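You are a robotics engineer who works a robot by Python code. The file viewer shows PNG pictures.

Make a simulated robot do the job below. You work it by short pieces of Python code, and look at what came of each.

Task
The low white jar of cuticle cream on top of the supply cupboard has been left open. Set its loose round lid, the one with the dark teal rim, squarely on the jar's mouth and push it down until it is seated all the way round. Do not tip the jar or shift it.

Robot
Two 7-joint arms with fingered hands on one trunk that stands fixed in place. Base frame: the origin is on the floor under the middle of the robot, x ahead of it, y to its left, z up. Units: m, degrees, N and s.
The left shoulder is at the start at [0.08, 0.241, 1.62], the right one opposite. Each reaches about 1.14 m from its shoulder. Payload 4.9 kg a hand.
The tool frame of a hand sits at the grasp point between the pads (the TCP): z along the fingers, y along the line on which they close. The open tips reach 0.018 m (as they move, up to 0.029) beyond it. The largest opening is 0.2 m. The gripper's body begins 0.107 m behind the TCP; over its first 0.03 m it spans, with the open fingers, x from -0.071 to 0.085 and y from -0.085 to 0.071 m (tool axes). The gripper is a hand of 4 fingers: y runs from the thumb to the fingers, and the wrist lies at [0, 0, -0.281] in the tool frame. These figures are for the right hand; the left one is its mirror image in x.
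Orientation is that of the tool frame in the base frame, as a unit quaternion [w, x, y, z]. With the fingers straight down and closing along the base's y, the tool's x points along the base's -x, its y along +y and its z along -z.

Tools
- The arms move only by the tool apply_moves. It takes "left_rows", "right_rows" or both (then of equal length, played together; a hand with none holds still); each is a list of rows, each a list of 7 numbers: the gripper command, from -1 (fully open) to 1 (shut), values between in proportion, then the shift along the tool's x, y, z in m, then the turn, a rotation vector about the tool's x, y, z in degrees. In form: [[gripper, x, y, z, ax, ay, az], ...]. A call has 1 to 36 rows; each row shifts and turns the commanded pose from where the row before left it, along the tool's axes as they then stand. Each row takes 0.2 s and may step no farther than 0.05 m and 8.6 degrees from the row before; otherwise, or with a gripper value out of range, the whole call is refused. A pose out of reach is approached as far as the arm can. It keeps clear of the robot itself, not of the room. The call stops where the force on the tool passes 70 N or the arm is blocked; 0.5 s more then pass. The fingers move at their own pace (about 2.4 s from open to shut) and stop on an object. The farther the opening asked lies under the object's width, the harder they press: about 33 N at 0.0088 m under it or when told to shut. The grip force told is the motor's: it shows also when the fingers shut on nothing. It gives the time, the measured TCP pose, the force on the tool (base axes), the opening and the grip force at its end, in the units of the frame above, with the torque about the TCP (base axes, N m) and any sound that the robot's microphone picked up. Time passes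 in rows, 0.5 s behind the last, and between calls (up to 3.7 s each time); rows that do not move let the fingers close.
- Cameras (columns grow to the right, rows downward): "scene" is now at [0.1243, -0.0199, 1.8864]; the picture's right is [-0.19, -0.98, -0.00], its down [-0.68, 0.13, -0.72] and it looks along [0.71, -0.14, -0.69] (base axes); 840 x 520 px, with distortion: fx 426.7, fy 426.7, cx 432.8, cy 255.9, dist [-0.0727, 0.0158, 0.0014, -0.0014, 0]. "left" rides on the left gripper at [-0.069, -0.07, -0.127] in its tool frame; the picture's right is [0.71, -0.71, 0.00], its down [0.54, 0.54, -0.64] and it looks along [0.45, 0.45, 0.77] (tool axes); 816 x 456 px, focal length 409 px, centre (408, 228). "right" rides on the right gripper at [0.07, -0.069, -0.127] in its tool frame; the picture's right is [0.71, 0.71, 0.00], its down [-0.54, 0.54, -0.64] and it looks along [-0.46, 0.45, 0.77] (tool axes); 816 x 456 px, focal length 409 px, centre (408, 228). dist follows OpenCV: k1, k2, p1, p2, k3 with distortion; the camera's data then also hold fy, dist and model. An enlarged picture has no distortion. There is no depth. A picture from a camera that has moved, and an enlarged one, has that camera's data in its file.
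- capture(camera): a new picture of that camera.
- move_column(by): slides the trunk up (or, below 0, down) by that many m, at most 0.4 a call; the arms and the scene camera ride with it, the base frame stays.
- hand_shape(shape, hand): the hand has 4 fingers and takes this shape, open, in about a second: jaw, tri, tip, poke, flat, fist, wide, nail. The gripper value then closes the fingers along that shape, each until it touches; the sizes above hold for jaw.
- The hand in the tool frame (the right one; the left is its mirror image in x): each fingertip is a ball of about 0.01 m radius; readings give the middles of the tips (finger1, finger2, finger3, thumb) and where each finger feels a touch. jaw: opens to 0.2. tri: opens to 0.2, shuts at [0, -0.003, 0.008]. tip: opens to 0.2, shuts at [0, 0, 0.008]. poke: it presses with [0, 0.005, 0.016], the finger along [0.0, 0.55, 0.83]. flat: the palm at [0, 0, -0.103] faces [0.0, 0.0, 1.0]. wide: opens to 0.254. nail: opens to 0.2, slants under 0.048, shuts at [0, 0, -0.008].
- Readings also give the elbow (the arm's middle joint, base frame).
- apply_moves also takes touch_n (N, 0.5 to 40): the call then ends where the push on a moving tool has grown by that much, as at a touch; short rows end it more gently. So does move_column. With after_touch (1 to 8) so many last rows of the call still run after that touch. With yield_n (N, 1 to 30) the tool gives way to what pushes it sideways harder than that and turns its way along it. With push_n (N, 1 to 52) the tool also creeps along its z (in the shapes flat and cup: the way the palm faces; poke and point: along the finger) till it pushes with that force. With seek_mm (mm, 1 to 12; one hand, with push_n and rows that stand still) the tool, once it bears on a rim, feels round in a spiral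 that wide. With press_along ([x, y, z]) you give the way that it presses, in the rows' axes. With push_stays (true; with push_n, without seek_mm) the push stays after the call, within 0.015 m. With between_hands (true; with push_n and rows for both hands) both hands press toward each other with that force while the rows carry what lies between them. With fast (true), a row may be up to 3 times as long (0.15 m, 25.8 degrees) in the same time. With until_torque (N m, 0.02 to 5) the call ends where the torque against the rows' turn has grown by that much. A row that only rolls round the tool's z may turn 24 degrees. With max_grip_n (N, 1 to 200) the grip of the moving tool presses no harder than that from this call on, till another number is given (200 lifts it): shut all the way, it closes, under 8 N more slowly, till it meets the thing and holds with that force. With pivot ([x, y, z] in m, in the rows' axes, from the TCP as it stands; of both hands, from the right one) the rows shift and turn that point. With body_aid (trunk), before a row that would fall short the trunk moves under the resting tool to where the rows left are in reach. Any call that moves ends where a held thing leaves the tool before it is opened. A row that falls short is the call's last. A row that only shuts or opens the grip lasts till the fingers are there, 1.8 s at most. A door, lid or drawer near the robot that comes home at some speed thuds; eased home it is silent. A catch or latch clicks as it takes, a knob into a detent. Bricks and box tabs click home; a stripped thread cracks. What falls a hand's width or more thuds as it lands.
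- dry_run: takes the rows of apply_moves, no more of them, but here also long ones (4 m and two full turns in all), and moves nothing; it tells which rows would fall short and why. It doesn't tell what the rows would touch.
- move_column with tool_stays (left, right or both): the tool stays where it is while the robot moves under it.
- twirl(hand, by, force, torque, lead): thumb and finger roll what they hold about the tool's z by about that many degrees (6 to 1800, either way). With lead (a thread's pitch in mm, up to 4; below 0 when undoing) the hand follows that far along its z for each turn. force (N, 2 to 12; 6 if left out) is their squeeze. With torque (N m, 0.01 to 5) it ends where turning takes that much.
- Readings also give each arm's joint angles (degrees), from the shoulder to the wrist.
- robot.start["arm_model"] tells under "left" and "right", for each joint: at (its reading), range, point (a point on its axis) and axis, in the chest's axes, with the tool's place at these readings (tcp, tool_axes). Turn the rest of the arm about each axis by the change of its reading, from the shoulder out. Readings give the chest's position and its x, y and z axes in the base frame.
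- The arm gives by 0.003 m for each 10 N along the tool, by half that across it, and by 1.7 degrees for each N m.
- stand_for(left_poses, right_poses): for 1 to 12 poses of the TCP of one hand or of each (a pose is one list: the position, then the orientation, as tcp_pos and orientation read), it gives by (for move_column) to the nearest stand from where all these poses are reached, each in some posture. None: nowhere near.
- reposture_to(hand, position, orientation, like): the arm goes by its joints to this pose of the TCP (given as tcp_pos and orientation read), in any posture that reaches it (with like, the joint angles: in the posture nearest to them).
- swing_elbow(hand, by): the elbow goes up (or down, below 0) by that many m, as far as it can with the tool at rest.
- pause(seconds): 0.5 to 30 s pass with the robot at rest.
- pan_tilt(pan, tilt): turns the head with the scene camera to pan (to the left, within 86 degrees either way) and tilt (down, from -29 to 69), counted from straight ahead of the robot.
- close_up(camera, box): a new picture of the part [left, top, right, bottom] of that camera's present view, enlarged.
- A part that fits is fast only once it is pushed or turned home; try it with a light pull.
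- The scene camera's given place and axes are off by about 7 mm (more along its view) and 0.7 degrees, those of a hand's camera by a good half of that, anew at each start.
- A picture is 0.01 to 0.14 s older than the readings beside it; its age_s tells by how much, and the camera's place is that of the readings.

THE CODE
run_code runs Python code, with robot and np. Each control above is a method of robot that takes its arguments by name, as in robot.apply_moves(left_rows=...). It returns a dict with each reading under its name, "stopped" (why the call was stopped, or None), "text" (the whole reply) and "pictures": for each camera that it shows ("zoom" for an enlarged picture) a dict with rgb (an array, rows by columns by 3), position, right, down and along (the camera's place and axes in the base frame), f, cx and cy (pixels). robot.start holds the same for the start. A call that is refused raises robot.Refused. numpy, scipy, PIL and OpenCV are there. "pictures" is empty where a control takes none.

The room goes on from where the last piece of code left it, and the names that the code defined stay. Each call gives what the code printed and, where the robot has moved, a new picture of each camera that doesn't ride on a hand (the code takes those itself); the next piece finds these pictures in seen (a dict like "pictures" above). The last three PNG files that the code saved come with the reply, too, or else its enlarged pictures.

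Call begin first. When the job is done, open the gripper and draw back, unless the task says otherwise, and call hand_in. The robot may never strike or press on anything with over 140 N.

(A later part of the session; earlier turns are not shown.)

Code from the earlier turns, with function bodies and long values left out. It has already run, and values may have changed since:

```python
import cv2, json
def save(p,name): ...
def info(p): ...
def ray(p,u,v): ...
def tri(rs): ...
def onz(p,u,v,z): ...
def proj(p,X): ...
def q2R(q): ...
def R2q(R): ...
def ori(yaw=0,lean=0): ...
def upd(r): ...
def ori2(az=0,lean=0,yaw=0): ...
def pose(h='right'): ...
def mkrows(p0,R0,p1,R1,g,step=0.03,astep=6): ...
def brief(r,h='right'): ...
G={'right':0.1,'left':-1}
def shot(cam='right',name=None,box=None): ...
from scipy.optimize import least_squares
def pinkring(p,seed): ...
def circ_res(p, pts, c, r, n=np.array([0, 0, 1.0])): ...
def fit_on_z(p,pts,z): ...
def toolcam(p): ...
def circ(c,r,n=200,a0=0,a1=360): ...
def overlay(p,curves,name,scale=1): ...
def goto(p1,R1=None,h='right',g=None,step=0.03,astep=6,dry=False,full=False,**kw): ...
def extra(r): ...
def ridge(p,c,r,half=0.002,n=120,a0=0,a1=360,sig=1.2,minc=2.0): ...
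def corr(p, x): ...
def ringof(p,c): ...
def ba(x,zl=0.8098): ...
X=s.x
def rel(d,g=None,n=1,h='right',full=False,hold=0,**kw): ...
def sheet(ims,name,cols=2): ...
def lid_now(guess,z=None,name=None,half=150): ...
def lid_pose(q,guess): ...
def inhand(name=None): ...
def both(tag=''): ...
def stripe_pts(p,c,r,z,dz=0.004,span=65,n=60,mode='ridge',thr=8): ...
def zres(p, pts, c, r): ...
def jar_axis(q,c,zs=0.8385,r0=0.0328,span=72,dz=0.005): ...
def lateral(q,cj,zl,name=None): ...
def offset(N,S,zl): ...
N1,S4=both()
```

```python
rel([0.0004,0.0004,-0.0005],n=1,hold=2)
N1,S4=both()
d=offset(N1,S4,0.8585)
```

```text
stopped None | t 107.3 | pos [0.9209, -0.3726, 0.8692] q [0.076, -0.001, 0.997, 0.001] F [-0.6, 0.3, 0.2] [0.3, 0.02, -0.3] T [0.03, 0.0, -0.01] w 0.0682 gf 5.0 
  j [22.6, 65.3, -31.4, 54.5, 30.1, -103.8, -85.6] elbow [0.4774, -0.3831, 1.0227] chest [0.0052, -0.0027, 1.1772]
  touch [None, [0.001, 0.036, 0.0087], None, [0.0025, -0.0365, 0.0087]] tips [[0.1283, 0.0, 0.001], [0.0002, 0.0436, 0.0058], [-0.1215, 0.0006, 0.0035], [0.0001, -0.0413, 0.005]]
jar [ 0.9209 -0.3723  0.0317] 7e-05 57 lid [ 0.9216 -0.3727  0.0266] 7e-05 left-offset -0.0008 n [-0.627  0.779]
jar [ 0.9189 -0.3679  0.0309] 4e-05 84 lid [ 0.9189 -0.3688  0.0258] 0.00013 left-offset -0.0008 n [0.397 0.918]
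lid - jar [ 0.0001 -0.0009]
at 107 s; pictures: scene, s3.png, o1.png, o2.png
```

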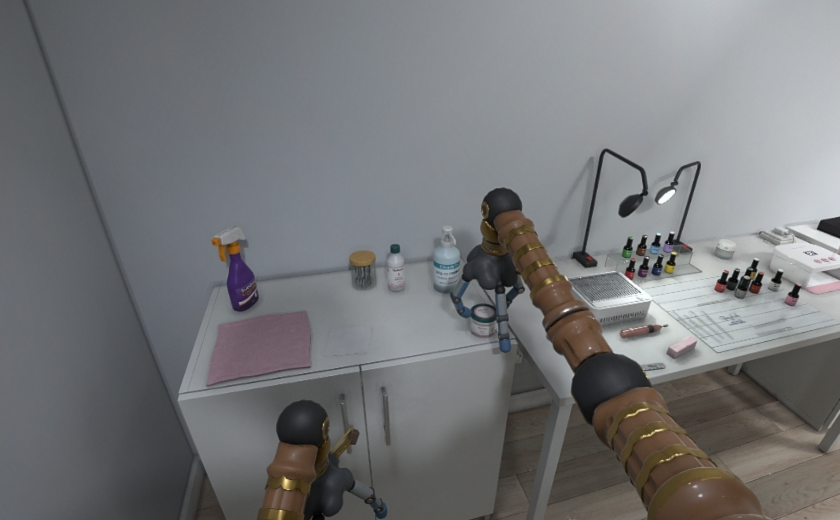

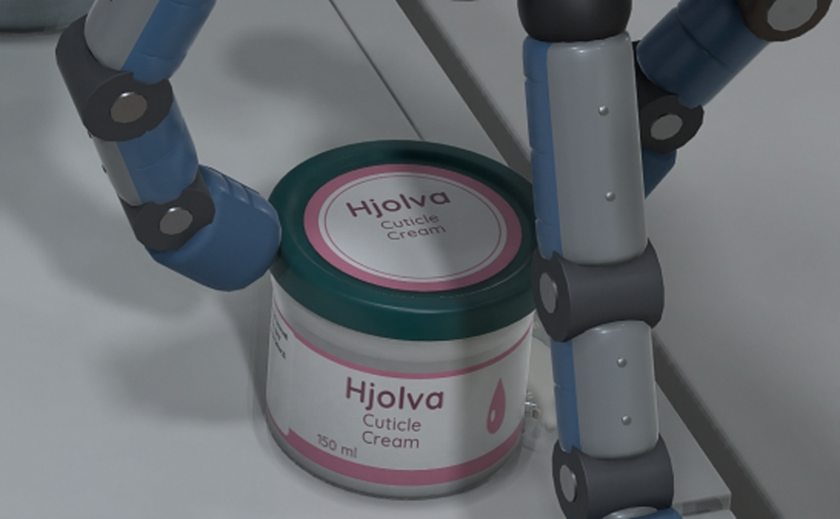

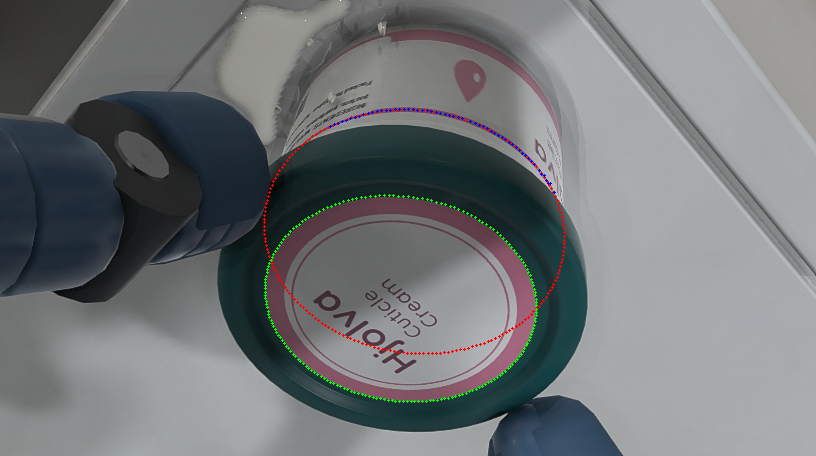

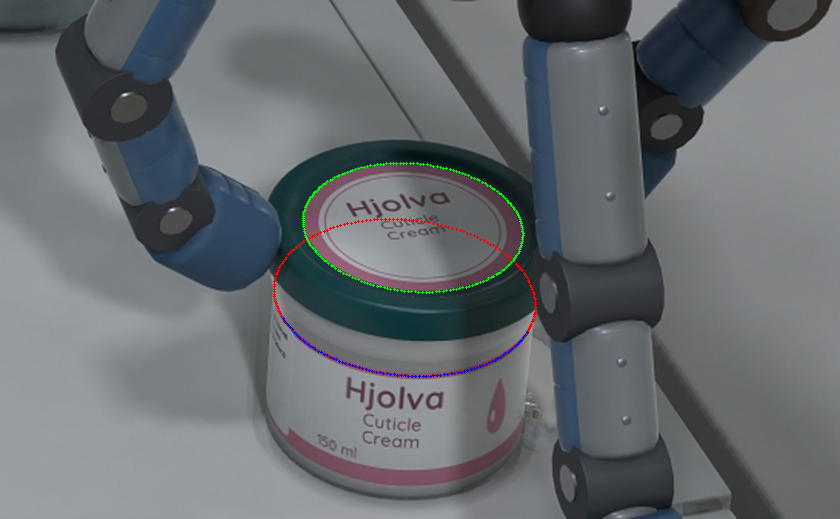

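```python
rel([0,0.0002,-0.010],n=20,touch_n=2)
r=upd(robot.pause(seconds=0.6));brief(r);extra(r)
inhand()
N1,S4=both()
d=offset(N1,S4,pose()[0][2]-0.009)
```

```text
stopped stopped in row 18 (right hand): the force on the tool changed by as much as was asked; the commanded pose now lies on the row's line, as far along as the tool got | t 111.4 | pos [0.921, -0.373, 0.862] q [0.076, -0.001, 0.997, 0.001] F [0.4, 0.2, 0.8] None T [0.0, 0.03, 0.01] w 0.0677 gf 5.3 
  j [22.6, 64.9, -31.5, 54.2, 29.9, -103.1, -85.8] elbow [0.4753, -0.3822, 1.0216] chest [0.005, -0.0026, 1.1772]
  touch [None, [0.0027, 0.0359, 0.0087], None, [0.002, -0.0345, 0.0093]] tips [[0.1283, 0.0, 0.001], [-0.0004, 0.0433, 0.0052], [-0.1215, 0.0006, 0.0035], [0.0001, -0.0413, 0.005]]
  >> stopped in row 18 (right hand): the force on the tool changed by as much as was asked; the commanded pose now lies on the row's line, as far along as the tool got
stopped None | t 112.0 | pos [0.921, -0.373, 0.8619] q [0.076, -0.001, 0.997, 0.001] F [0.7, 0.2, 1.5] [-0.14, 0.03, 1.17] T [-0.02, -0.01, 0.03] w 0.0677 gf 5.8 
  j [22.6, 64.9, -31.5, 54.2, 29.9, -103.1, -85.7] elbow [0.4753, -0.3822, 1.0216] chest [0.0051, -0.0026, 1.1772]
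lid world [ 0.9197 -0.3748  0.8541] tilt deg [ 0.1 -0.1] tool [ 0.0025 -0.0018  0.0075] px ((412.6363525390625, 242.7525634765625), (195.93316650390625, 260.5590515136719), 98.60836791992188) 7e-05
Traceback (most recent call last):
  File "code33", line 8, in lateral
    xj,e,up=jar_axis(q,cj)
            ~~~~~~~~^^^^^^
  File "code33", line 4, in jar_axis
    s=least_squares(lambda x:np.r_[circ_res(q,up,np.array([x[0],x[1],x[2]]),r0)],[c[0],c[1],zs],loss='soft_l1',f_scale=0.0002,x_scale=0.001)
  File "code33", line 4, in <lambda>
    s=least_squares(lambda x:np.r_[circ_res(q,up,np.array([x[0],x[1],x[2]]),r0)],[c[0],c[1],zs],loss='soft_l1',f_scale=0.0002,x_scale=0.001)
                                   ~~~~~~~~^^^^^^^^^^^^^^^^^^^^^^^^^^^^^^^^^^^^
  File "code10", line 17, in circ_res
    d=((pts[:,0]-p['cx'])/p['f'])[:,None]*np.array(p['right'])+((pts[:,1]-p['cy'])/p['f'])[:,None]*np.array(p['down'])+np.array(p['along'])
        ~~~^^^^^
IndexError: too many indices for array: array is 1-dimensional, but 2 were indexed
at 112 s; pictures: scene, n1.png, s3.png
```

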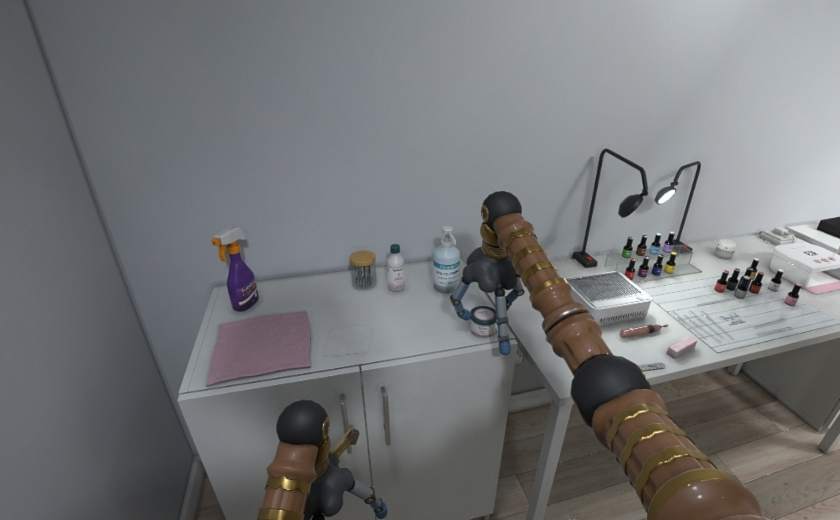

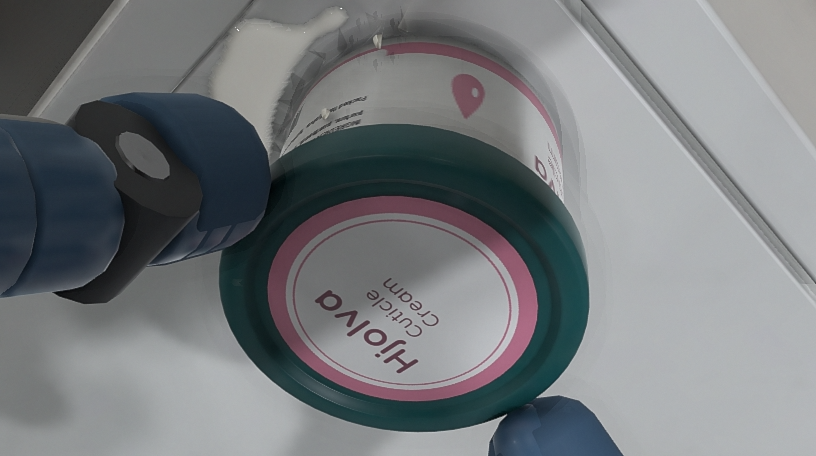

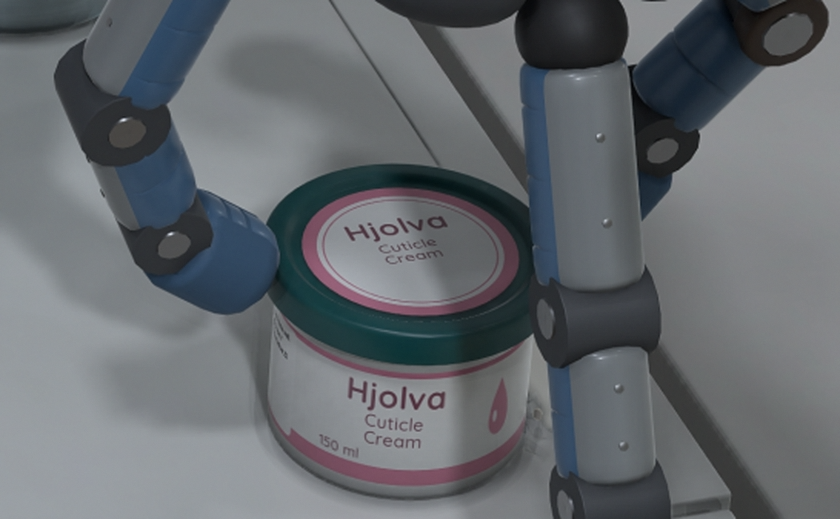

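```python
rel([0,0,0],n=1,g=0.14,hold=5)
rel([0,0,0.035],n=7,hold=2)
def state(tag,zg=0.853):
    s=shot('scene','s3.png',[445,290,525,340])
    xj,e,up=jar_axis(s,np.array([0.919,-0.368]),dz=0.003)
    pts=ringof(s,[0.919,-0.368,zg])
    # lid height in the scene view, taking the lid to be centred in depth
    o=np.array(s['position'])[:2];dd=xj[:2]-o;D=np.linalg.norm(dd);dd/=D;nn=np.array([-dd[1],dd[0]])
    def f(x):
        n=np.array([x[3],x[4],1.]);n/=np.linalg.norm(n)
        return circ_res(s,pts,np.r_[xj[:2]+nn*x[0],x[1]],x[2],n)
    so=least_squares(f,[0,zg,0.0258,0,0],x_scale=[.001,.001,.001,.02,.02],loss='soft_l1',f_scale=0.0002).x
    print(tag,'scene: jar',xj.round(4),len(up),'lid left-off',so[0].round(4),'z',so[1].round(4),'r',so[2].round(4),'tilt',np.degrees(so[3:]).round(1))
    p=corr(shot('right'),X);u,v=proj(p,[0.92,-0.374,0.84])[0]
    l=int(np.clip(u-150,0,516));t=int(np.clip(v-95,0,456-190))
    q=corr(shot('right','n1.png',[l,t,l+300,t+190]),X)
    try:
        x,e,_=lid_pose(q,np.array([0.92,-0.374,zg]));print('  hand: lid',x[:3].round(4),'tilt',np.degrees(x[3:]).round(1),round(e,5))
    except Exception as ex:print(ex)
    return s,q
ST0=state('loose')
```

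```text
stopped None | t 114.5 | pos [0.921, -0.373, 0.8616] q [0.076, -0.001, 0.997, 0.001] F [0.1, -0.2, -1.1] [0.0, -0.09, 0.39] T [-0.01, 0.02, 0.01] w 0.0863 gf 0.0 
  j [22.6, 64.9, -31.5, 54.3, 29.9, -103.1, -85.7] elbow [0.4775, -0.3817, 1.0183] chest [0.0052, -0.0027, 1.1772]
  touch None tips [[0.1439, -0.0003, -0.0112], [0.0005, 0.0526, 0.0086], [-0.1401, 0.0004, -0.0079], [-0.0006, -0.0518, 0.0083]]
stopped None | t 116.4 | pos [0.9192, -0.3716, 0.8951] q [0.076, -0.001, 0.997, 0.0] F [-0.1, -0.7, -0.7] [0.07, -0.06, 0.36] T [0.02, 0.01, 0.02] w 0.0863 gf 0.0 
  j [22.4, 66.9, -30.8, 55.1, 30.4, -105.9, -85.3] elbow [0.4808, -0.3813, 1.0347] chest [0.0052, -0.0027, 1.1772]
  touch None tips [[0.1439, -0.0003, -0.0112], [0.0005, 0.0526, 0.0086], [-0.1459, -0.0005, -0.0139], [-0.0006, -0.0518, 0.0083]]
loose scene: jar [ 0.919  -0.3685  0.0311] 67 lid left-off -0.0002 z 0.8516 r 0.0257 tilt [-0.2 -0.5]
  hand: lid [ 0.9212 -0.3758  0.8525] tilt [ 0.1 -0.1] 6e-05
at 116 s; pictures: scene, s3.png, n1.png
```

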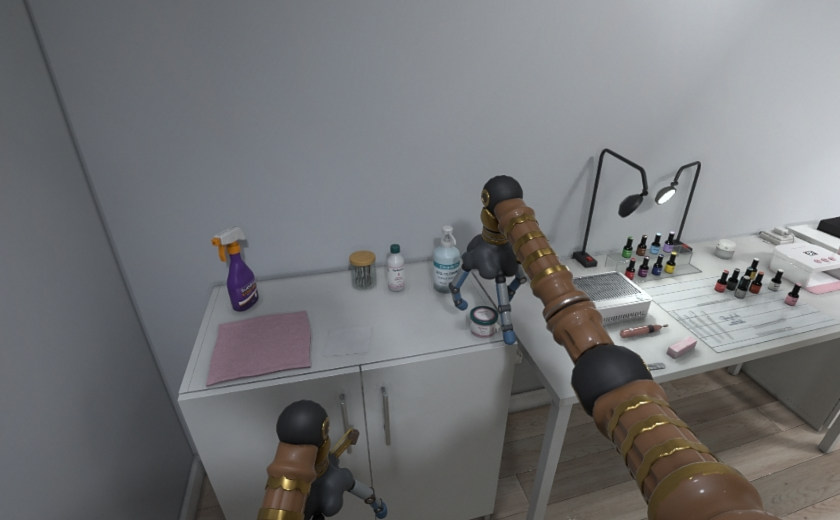

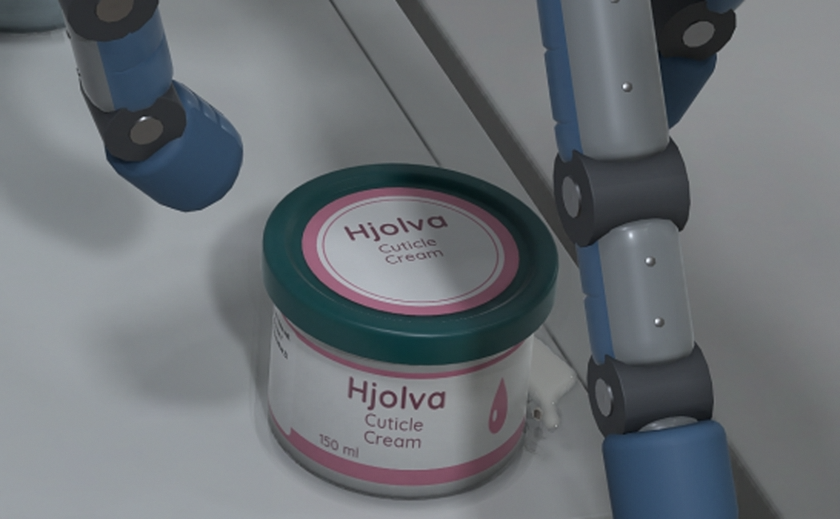

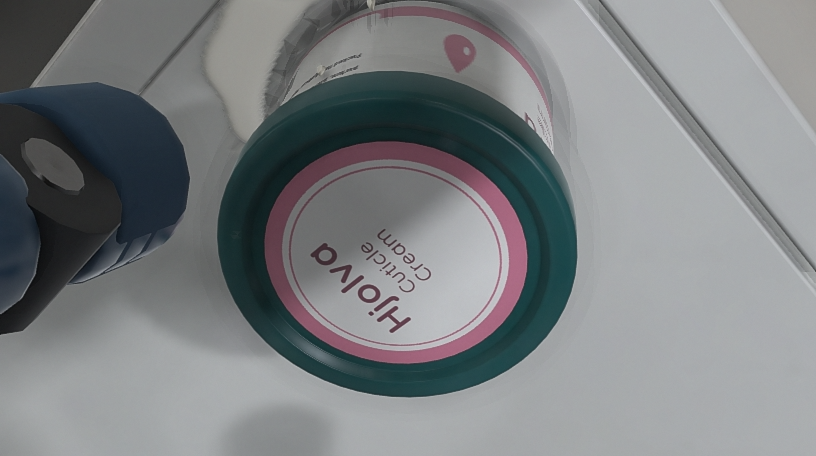

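```python
rel([0,0,0.015],n=3)
r=upd(robot.hand_shape(shape='jaw',hand='right'));extra(r)
RP=ori2(0,0)
goto([0.9205,-0.374,0.865],RP,g=0.76,dry=True)
r=upd(robot.apply_moves(right_rows=[[0.76,0,0,0,0,0,0]]*4,max_grip_n=200));G['right']=0.76;brief(r)
goto([0.9205,-0.374,0.888],RP,step=0.004,astep=1.5)
r=upd(robot.pause(seconds=0.8));brief(r);print(r['right_fingertips'])
P=shot('right','p.png')
s=shot('scene','s3.png',[445,285,525,335])
```

```text
stopped None | t 117.3 | pos [0.9194, -0.3724, 0.9101] q [0.077, -0.001, 0.997, 0.001] F [-0.2, 0.3, -0.4] None T [-0.02, 0.0, 0.03] w 0.0863 gf 0.1 
  j [22.3, 67.9, -30.5, 55.0, 30.6, -106.9, -85.2] elbow [0.4841, -0.3814, 1.0465] chest [0.0052, -0.0027, 1.1772]
  touch None tips [[0.1439, -0.0003, -0.0112], [0.0005, 0.0526, 0.0086], [-0.1459, -0.0005, -0.0139], [-0.0006, -0.0518, 0.0083]]
every row is in reach
right fingertips at the last pose, as now bent (base frame): [[0.811, -0.375, 0.858], [0.921, -0.266, 0.857], [1.031, -0.375, 0.859], [0.921, -0.485, 0.859]]
stopped None | t 122.1 | pos [0.9204, -0.3713, 0.9095] q [0.076, -0.001, 0.997, 0.001] F [0.7, 0.5, -0.3] [-0.1, 0.1, -0.01] T [-0.02, 0.0, 0.03] w 0.0236 gf 0.1 
  j [22.3, 68.0, -30.5, 54.8, 30.6, -106.9, -85.3] elbow [0.4828, -0.3813, 1.0454] chest [0.0052, -0.0027, 1.1772]
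stopped None | t 124.1 | pos [0.922, -0.3751, 0.8886] q [0.0, 0.002, 1.0, -0.001] F [0.0, 0.0, -0.3] None T [0.05, -0.01, 0.0] w 0.0235 gf 0.0 
  j [17.4, 75.7, -31.2, 34.1, 31.1, -104.8, -89.8] elbow [0.5083, -0.3543, 1.1019] chest [0.0054, -0.0026, 1.1772]
stopped None | t 124.9 | pos [0.922, -0.3752, 0.8885] q [0.0, 0.002, 1.0, -0.001] F [0.4, -0.1, -0.4] [-0.03, -0.1, -0.28] T [0.0, -0.03, -0.01] w 0.0235 gf 0.1 
  j [17.4, 75.7, -31.2, 34.1, 31.1, -104.8, -89.8] elbow [0.5083, -0.3543, 1.1019] chest [0.0054, -0.0026, 1.1772]
[[0.0212, -0.0002, 0.008], [0.0004, 0.0215, 0.0082], [-0.0207, -0.0001, 0.0082], [-0.0002, -0.022, 0.008]]
at 125 s; pictures: scene, p.png, s3.png
```

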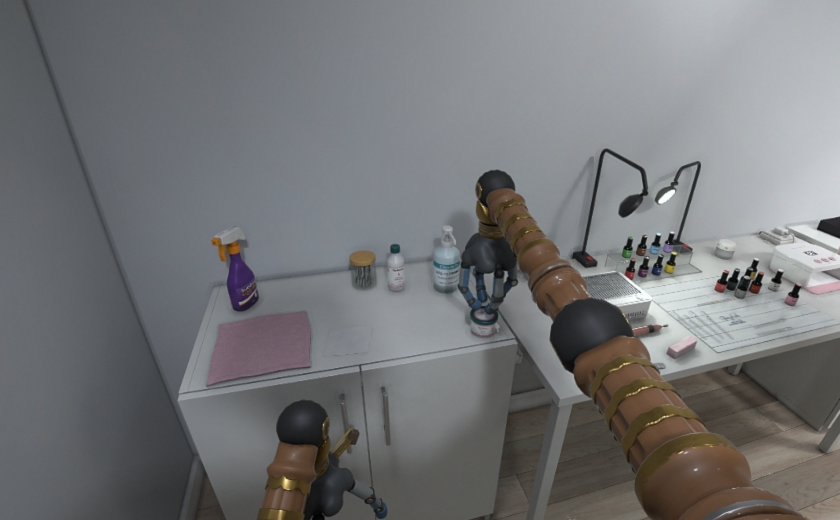

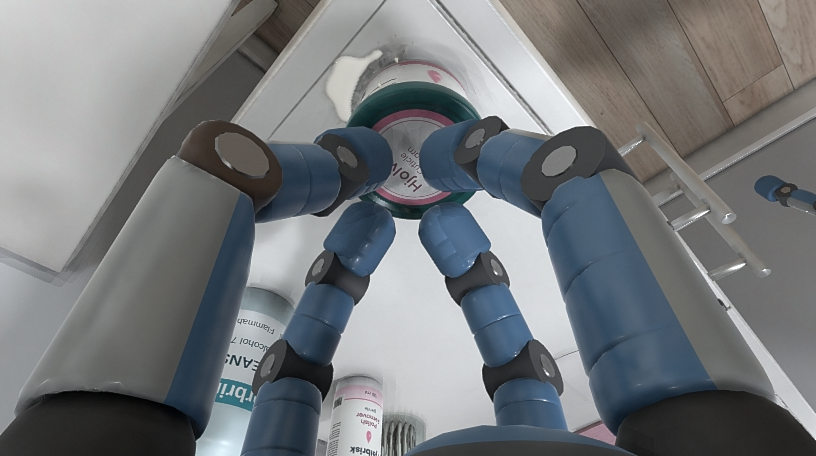

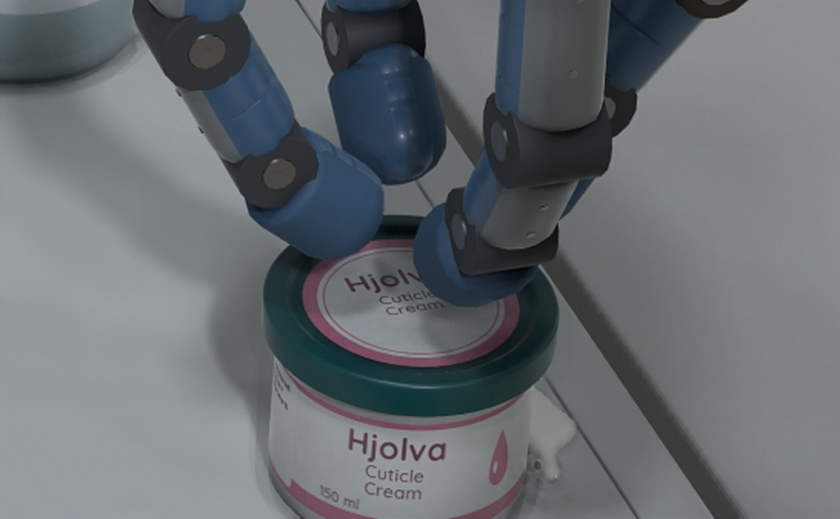

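```python
rel([-0.001,0.001,-0.010],n=4,hold=1)
rel([0,0,-0.012],n=12,touch_n=3)
def lidrow():
    s=shot('scene','s3.png',[445,290,525,340]);im=np.asarray(s['rgb']).astype(float)
    col=im[300:420,395:425].mean(1);t=col[:,1]-col[:,0]
    g=col[:,0];i=np.where(t>6)[0].max()
    # lower edge of the teal skirt, and the jar's lower stripe as reference
    c2=im[430:500,395:425].mean(1);rd=c2[:,0]-c2[:,1];w=np.clip(rd-rd.max()*0.5,0,None)
    print('skirt edge row',300+i,'jar stripe row',round(430+(w*np.arange(70)).sum()/w.sum(),1))
lidrow()
def press(F,n=8):
    r=upd(robot.apply_moves(right_rows=[[G['right'],0,0,0,0,0,0]]*n,push_n=F));brief(r);print('  touch',r.get('right_touch'),'tips',r['right_fingertips']);extra(r);lidrow()
press(12)
```

```text
stopped None | t 126.0 | pos [0.9212, -0.3751, 0.8785] q [-0.001, 0.002, 1.0, -0.001] F [1.9, 0.9, -0.5] None T [0.02, 0.0, 0.02] w 0.0235 gf 0.0 
  j [17.5, 74.7, -31.2, 34.8, 30.9, -104.5, -89.5] elbow [0.5055, -0.3543, 1.0956] chest [0.0054, -0.0026, 1.1772]
  touch None tips [[0.0212, -0.0002, 0.008], [0.0004, 0.0215, 0.0082], [-0.0207, -0.0001, 0.0082], [-0.0002, -0.022, 0.008]]
stopped stopped in row 10 (right hand): the force on the tool changed by as much as was asked; the commanded pose now lies on the row's line, as far along as the tool got | t 128.5 | pos [0.9196, -0.3746, 0.8713] q [0.0, 0.002, 1.0, -0.001] F [-0.3, 0.5, 0.9] None T [0.02, 0.0, 0.06] w 0.0242 gf 0.0 
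  j [17.7, 73.9, -31.2, 35.6, 30.8, -104.3, -89.4] elbow [0.5057, -0.3523, 1.0909] chest [0.0052, -0.0025, 1.1772]
  touch [None, None, [-0.0191, 0.0054, 0.0187], None] tips [[0.0223, 0.0008, 0.0081], [0.0004, 0.0215, 0.0082], [-0.0207, -0.0001, 0.0082], [-0.0002, -0.022, 0.008]]
  >> stopped in row 10 (right hand): the force on the tool changed by as much as was asked; the commanded pose now lies on the row's line, as far along as the tool got
skirt edge row 363 jar stripe row 475.1
stopped None | t 130.4 | pos [0.9201, -0.3745, 0.8714] q [0.003, 0.001, 1.0, -0.002] F [-0.4, -0.9, 12.3] [-0.78, -0.76, 10.77] T [0.01, 0.0, 0.05] w 0.0243 gf 0.1 
  j [17.6, 73.9, -31.2, 35.2, 30.6, -103.9, -89.5] elbow [0.5049, -0.3531, 1.089] chest [0.0051, -0.0005, 1.177]
  touch [[0.0198, 0.0024, 0.0187], [0.0016, 0.0201, 0.0185], [-0.0201, 0.0019, 0.0188], [0.0024, -0.0228, 0.0189]] tips [[0.0223, 0.0008, 0.0081], [0.0, 0.0221, 0.0079], [-0.0207, -0.0001, 0.0082], [0.0002, -0.0209, 0.0081]]
  >> heard: snap
skirt edge row 364 jar stripe row 475.7
at 130 s; pictures: scene, s3.png
```

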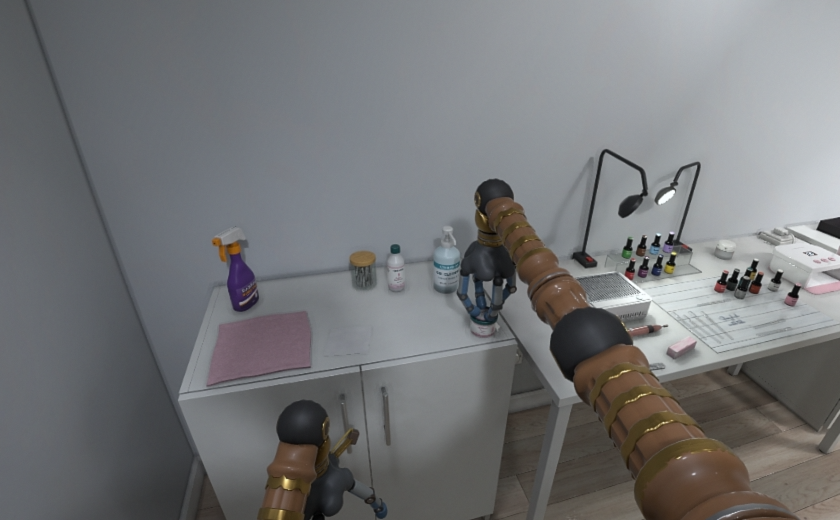

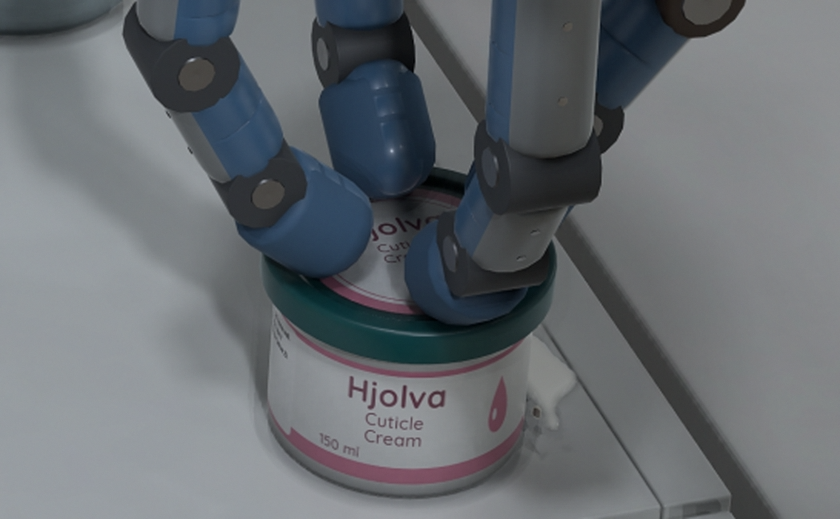

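```python
press(25,n=12)
rel([0,0,0.012],n=8,hold=1)
lidrow()
rel([0,0,0.03],n=4)
rel([0,0,0],n=1,g=-0.1,hold=6)
ST1=state('pressed')
```

```text
stopped None | t 133.3 | pos [0.9202, -0.3741, 0.8715] q [0.002, 0.0, 1.0, -0.002] F [-2.3, -1.7, 24.4] [-1.34, -1.02, 24.1] T [-0.02, 0.16, 0.03] w 0.0237 gf 0.1 
  j [17.2, 74.5, -31.2, 33.6, 30.6, -103.2, -90.0] elbow [0.5053, -0.3533, 1.0934] chest [0.0027, -0.0007, 1.1791]
  touch [[0.0196, 0.0025, 0.0194], [0.0009, 0.0192, 0.0191], [-0.0205, 0.0009, 0.0189], [0.0012, -0.0231, 0.0197]] tips [[0.0203, 0.0003, 0.0082], [0.0001, 0.0215, 0.0081], [-0.0217, -0.0005, 0.0079], [-0.0002, -0.022, 0.0076]]
skirt edge row 366 jar stripe row 477.5
stopped None | t 135.6 | pos [0.9201, -0.3732, 0.8718] q [0.0, 0.002, 1.0, -0.001] F [0.8, -0.4, 3.5] None T [0.07, 0.04, -0.02] w 0.0241 gf 0.1 
  j [17.8, 73.7, -30.9, 36.0, 30.6, -104.5, -89.4] elbow [0.5044, -0.354, 1.0866] chest [0.0057, -0.0007, 1.1783]
  touch [[0.0193, -0.0022, 0.0199], [0.0012, 0.0208, 0.0199], None, [0.0013, -0.0225, 0.0201]] tips [[0.0218, 0.0009, 0.0079], [-0.0015, 0.0234, 0.008], [-0.0216, -0.0002, 0.0081], [-0.0002, -0.022, 0.0076]]
skirt edge row 364 jar stripe row 478.0
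stopped None | t 136.8 | pos [0.9199, -0.3734, 0.9035] q [0.0, 0.002, 1.0, -0.001] F [-0.8, 0.0, 1.0] None T [0.03, 0.03, 0.0] w 0.024 gf 0.0 
  j [17.5, 75.8, -30.5, 35.6, 30.7, -106.4, -89.4] elbow [0.5086, -0.357, 1.1048] chest [0.0059, -0.0009, 1.1783]
  touch None tips [[0.0223, 0.0004, 0.0077], [0.0003, 0.0218, 0.0076], [-0.0224, 0.0005, 0.0078], [-0.0002, -0.022, 0.0076]]
stopped None | t 139.3 | pos [0.92, -0.3745, 0.9025] q [0.0, 0.002, 1.0, -0.001] F [-0.5, 0.4, 0.4] [-0.15, -0.05, 0.24] T [0.03, 0.03, 0.01] w 0.1097 gf 0.0 
  j [17.5, 75.8, -30.5, 35.6, 30.7, -106.4, -89.4] elbow [0.5086, -0.357, 1.1048] chest [0.0061, -0.0009, 1.1783]
  touch None tips [[0.064, 0.0, 0.008], [-0.0001, 0.0647, 0.0083], [-0.0638, -0.0004, 0.0079], [-0.0003, -0.0644, 0.0084]]
pressed scene: jar [ 0.9181 -0.3683  0.0311] 75 lid left-off 0.0007 z 0.8521 r 0.0249 tilt [-1.5  0.2]
  hand: lid [ 0.9189 -0.3753  0.8525] tilt [ 0.3 -0. ] 7e-05
at 139 s; pictures: scene, s3.png, n1.png
```

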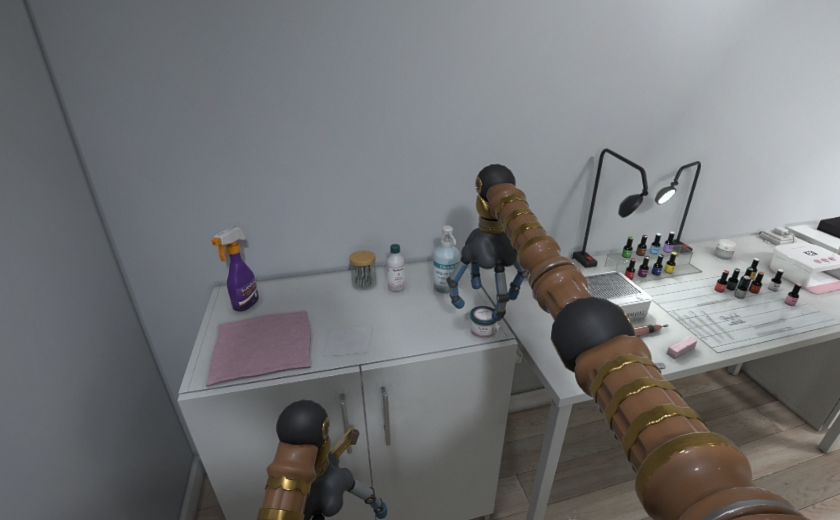

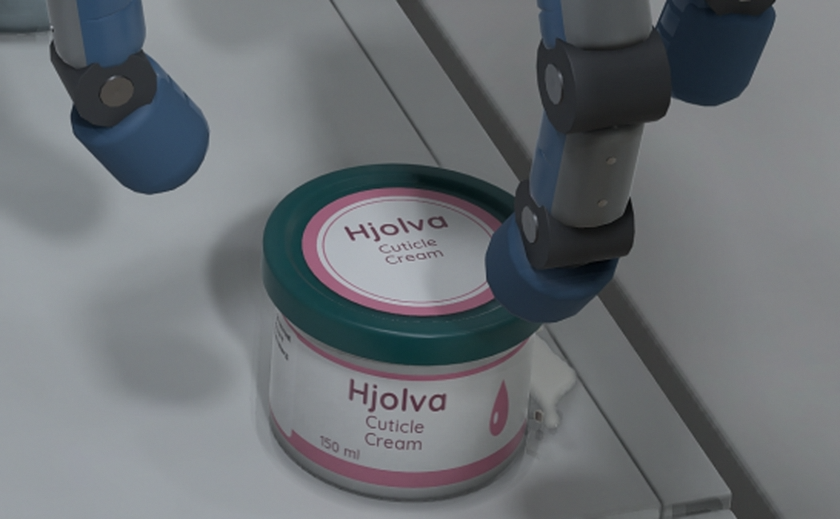

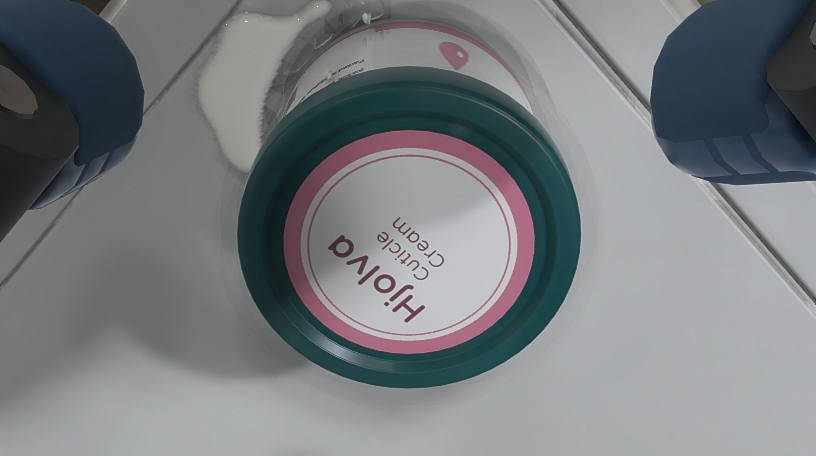

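```python
goto([0.89,-0.385,0.94],ori2(0,12),step=0.012,astep=3,g=-0.4)
goto([0.80,-0.44,0.95],ori2(0,25),step=0.015,astep=3,g=-1)
r=upd(robot.pause(seconds=1));extra(r)
ST2=state('final')
s=ST2[0]
xj,e,up=jar_axis(s,np.array([0.919,-0.368]),dz=0.003)
# height of the skirt's lower edge round the visible side
im=cv2.GaussianBlur(np.asarray(s['rgb']).astype(float),(0,0),0.8);teal=(im[...,1]-im[...,0]>5)&(im[...,0]<55)
cols=np.arange(280,545,22);pts=np.array([[c,np.where(teal[200:420,c])[0].max()+200] for c in cols],float)
print('skirt lower edge z',zres(s,pts,xj,0.035).round(4))
Q=shot('right','q.png')
```

```text
stopped None | t 141.5 | pos [0.8891, -0.3856, 0.9392] q [0.104, 0.0, 0.995, 0.001] F [-0.2, 0.1, -0.6] None T [-0.01, -0.01, -0.03] w 0.1382 gf 0.0 
  j [26.0, 63.9, -29.0, 68.0, 30.3, -112.1, -83.9] elbow [0.4642, -0.406, 1.0155] chest [0.0057, -0.0011, 1.1783]
stopped None | t 143.4 | pos [0.8008, -0.4398, 0.9478] q [0.22, -0.001, 0.976, -0.002] F [-0.5, 0.2, -0.7] None T [0.02, 0.03, 0.03] w 0.1989 gf 0.1 
  j [37.9, 49.6, -27.8, 98.0, 29.3, -113.7, -85.2] elbow [0.3802, -0.4508, 0.9167] chest [0.0049, -0.001, 1.1786]
final scene: jar [ 0.9181 -0.3684  0.0311] 75 lid left-off -0.0002 z 0.8454 r 0.1005 tilt [-1.26722412e+09  5.41072456e+08]
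  hand: lid [ 0.9199 -0.3718  0.8525] tilt [-0.2 -0.2] 0.00014
skirt lower edge z [0.8457 0.8454 0.8454 0.8453 0.8453 0.8453 0.8453 0.8452 0.8452 0.8454
 0.8455 0.8457 0.852 ]
at 144 s; pictures: scene, s3.png, n1.png, q.png
```

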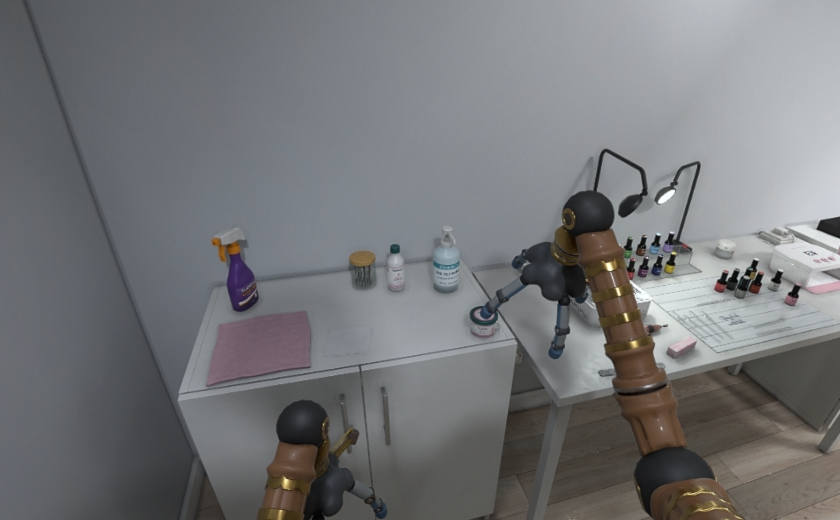

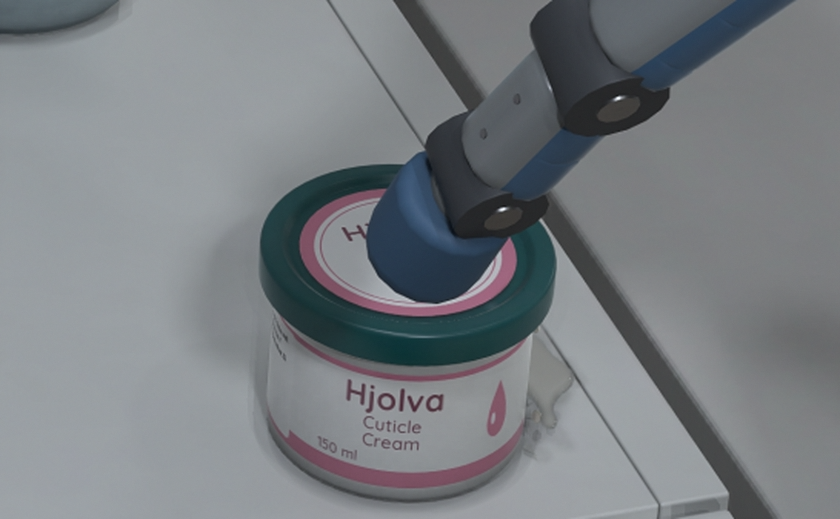

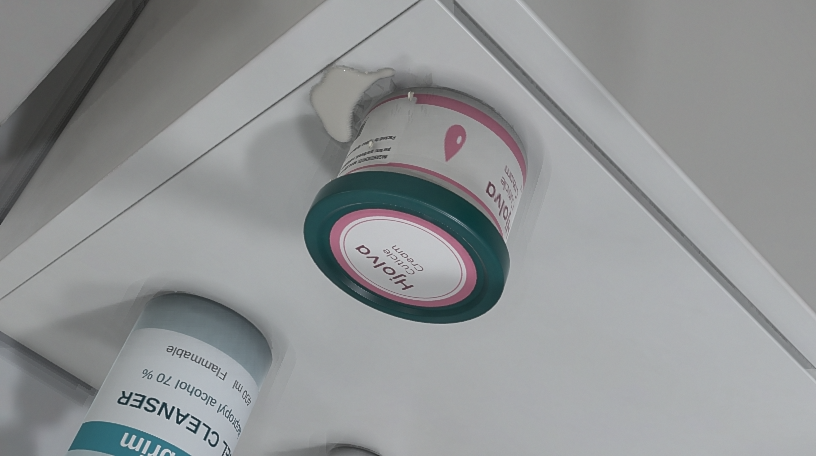

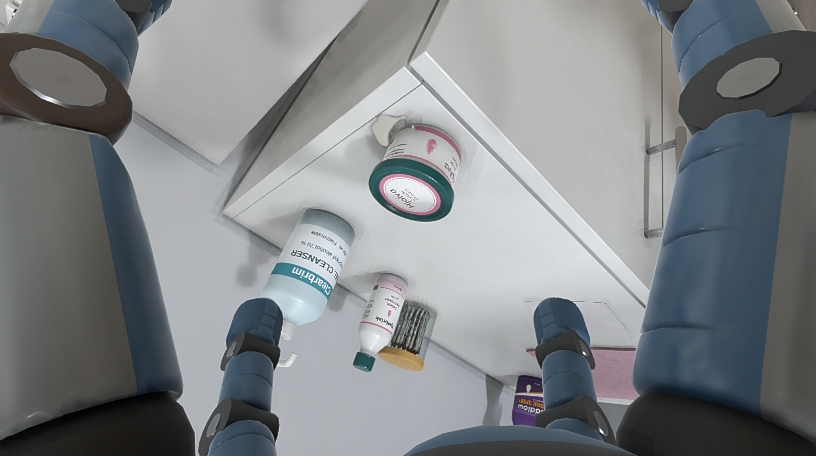

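```python
r=upd(robot.move_column(by=0.12));brief(r);extra(r)
rel([-0.04,-0.05,-0.03],n=4,hold=3)
s=shot('scene')
u,v=proj(s,[0.93,-0.34,0.83])[0]
s=shot('scene','s3.png',[u-70,v-45,u+70,v+42])
```

```text
stopped None | t 146.4 | pos [0.8012, -0.4385, 1.0689] q [0.218, 0.0, 0.976, -0.002] F [-0.1, 0.2, -0.5] None T [-0.02, -0.02, -0.03] w 0.1989 gf 0.0 
  j [38.3, 49.8, -28.4, 97.9, 29.8, -113.7, -84.7] elbow [0.3785, -0.4531, 1.0368] chest [0.0049, -0.0018, 1.2978]
stopped None | t 147.8 | pos [0.762, -0.4878, 1.0389] q [0.219, 0.0, 0.976, -0.001] F [0.3, 0.2, 0.2] [-0.75, -0.18, 0.06] T [0.03, -0.01, 0.05] w 0.1989 gf 0.1 
  j [44.4, 45.0, -28.2, 101.7, 30.1, -113.5, -89.9] elbow [0.3368, -0.4662, 1.007] chest [0.0045, -0.0018, 1.2979]
  touch None tips [[0.1104, 0.0001, 0.0086], [0.0, 0.1103, 0.0074], [-0.11, 0.0009, 0.0086], [0.0001, -0.1087, 0.0075]]
at 148 s; pictures: scene, s3.png
```

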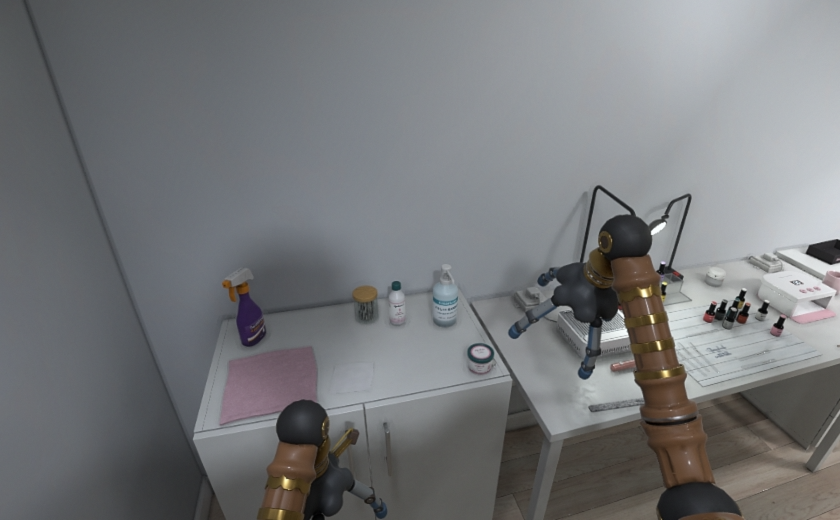

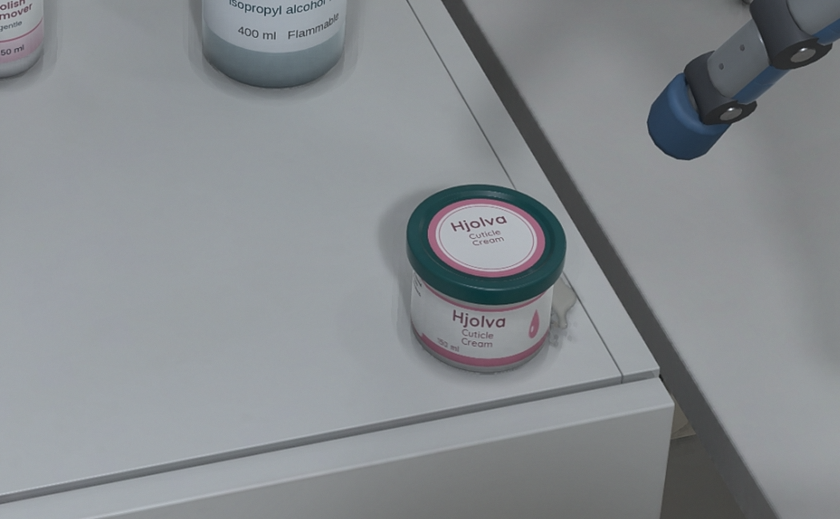

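Request:
hand_in()

```text
Handed in.
```

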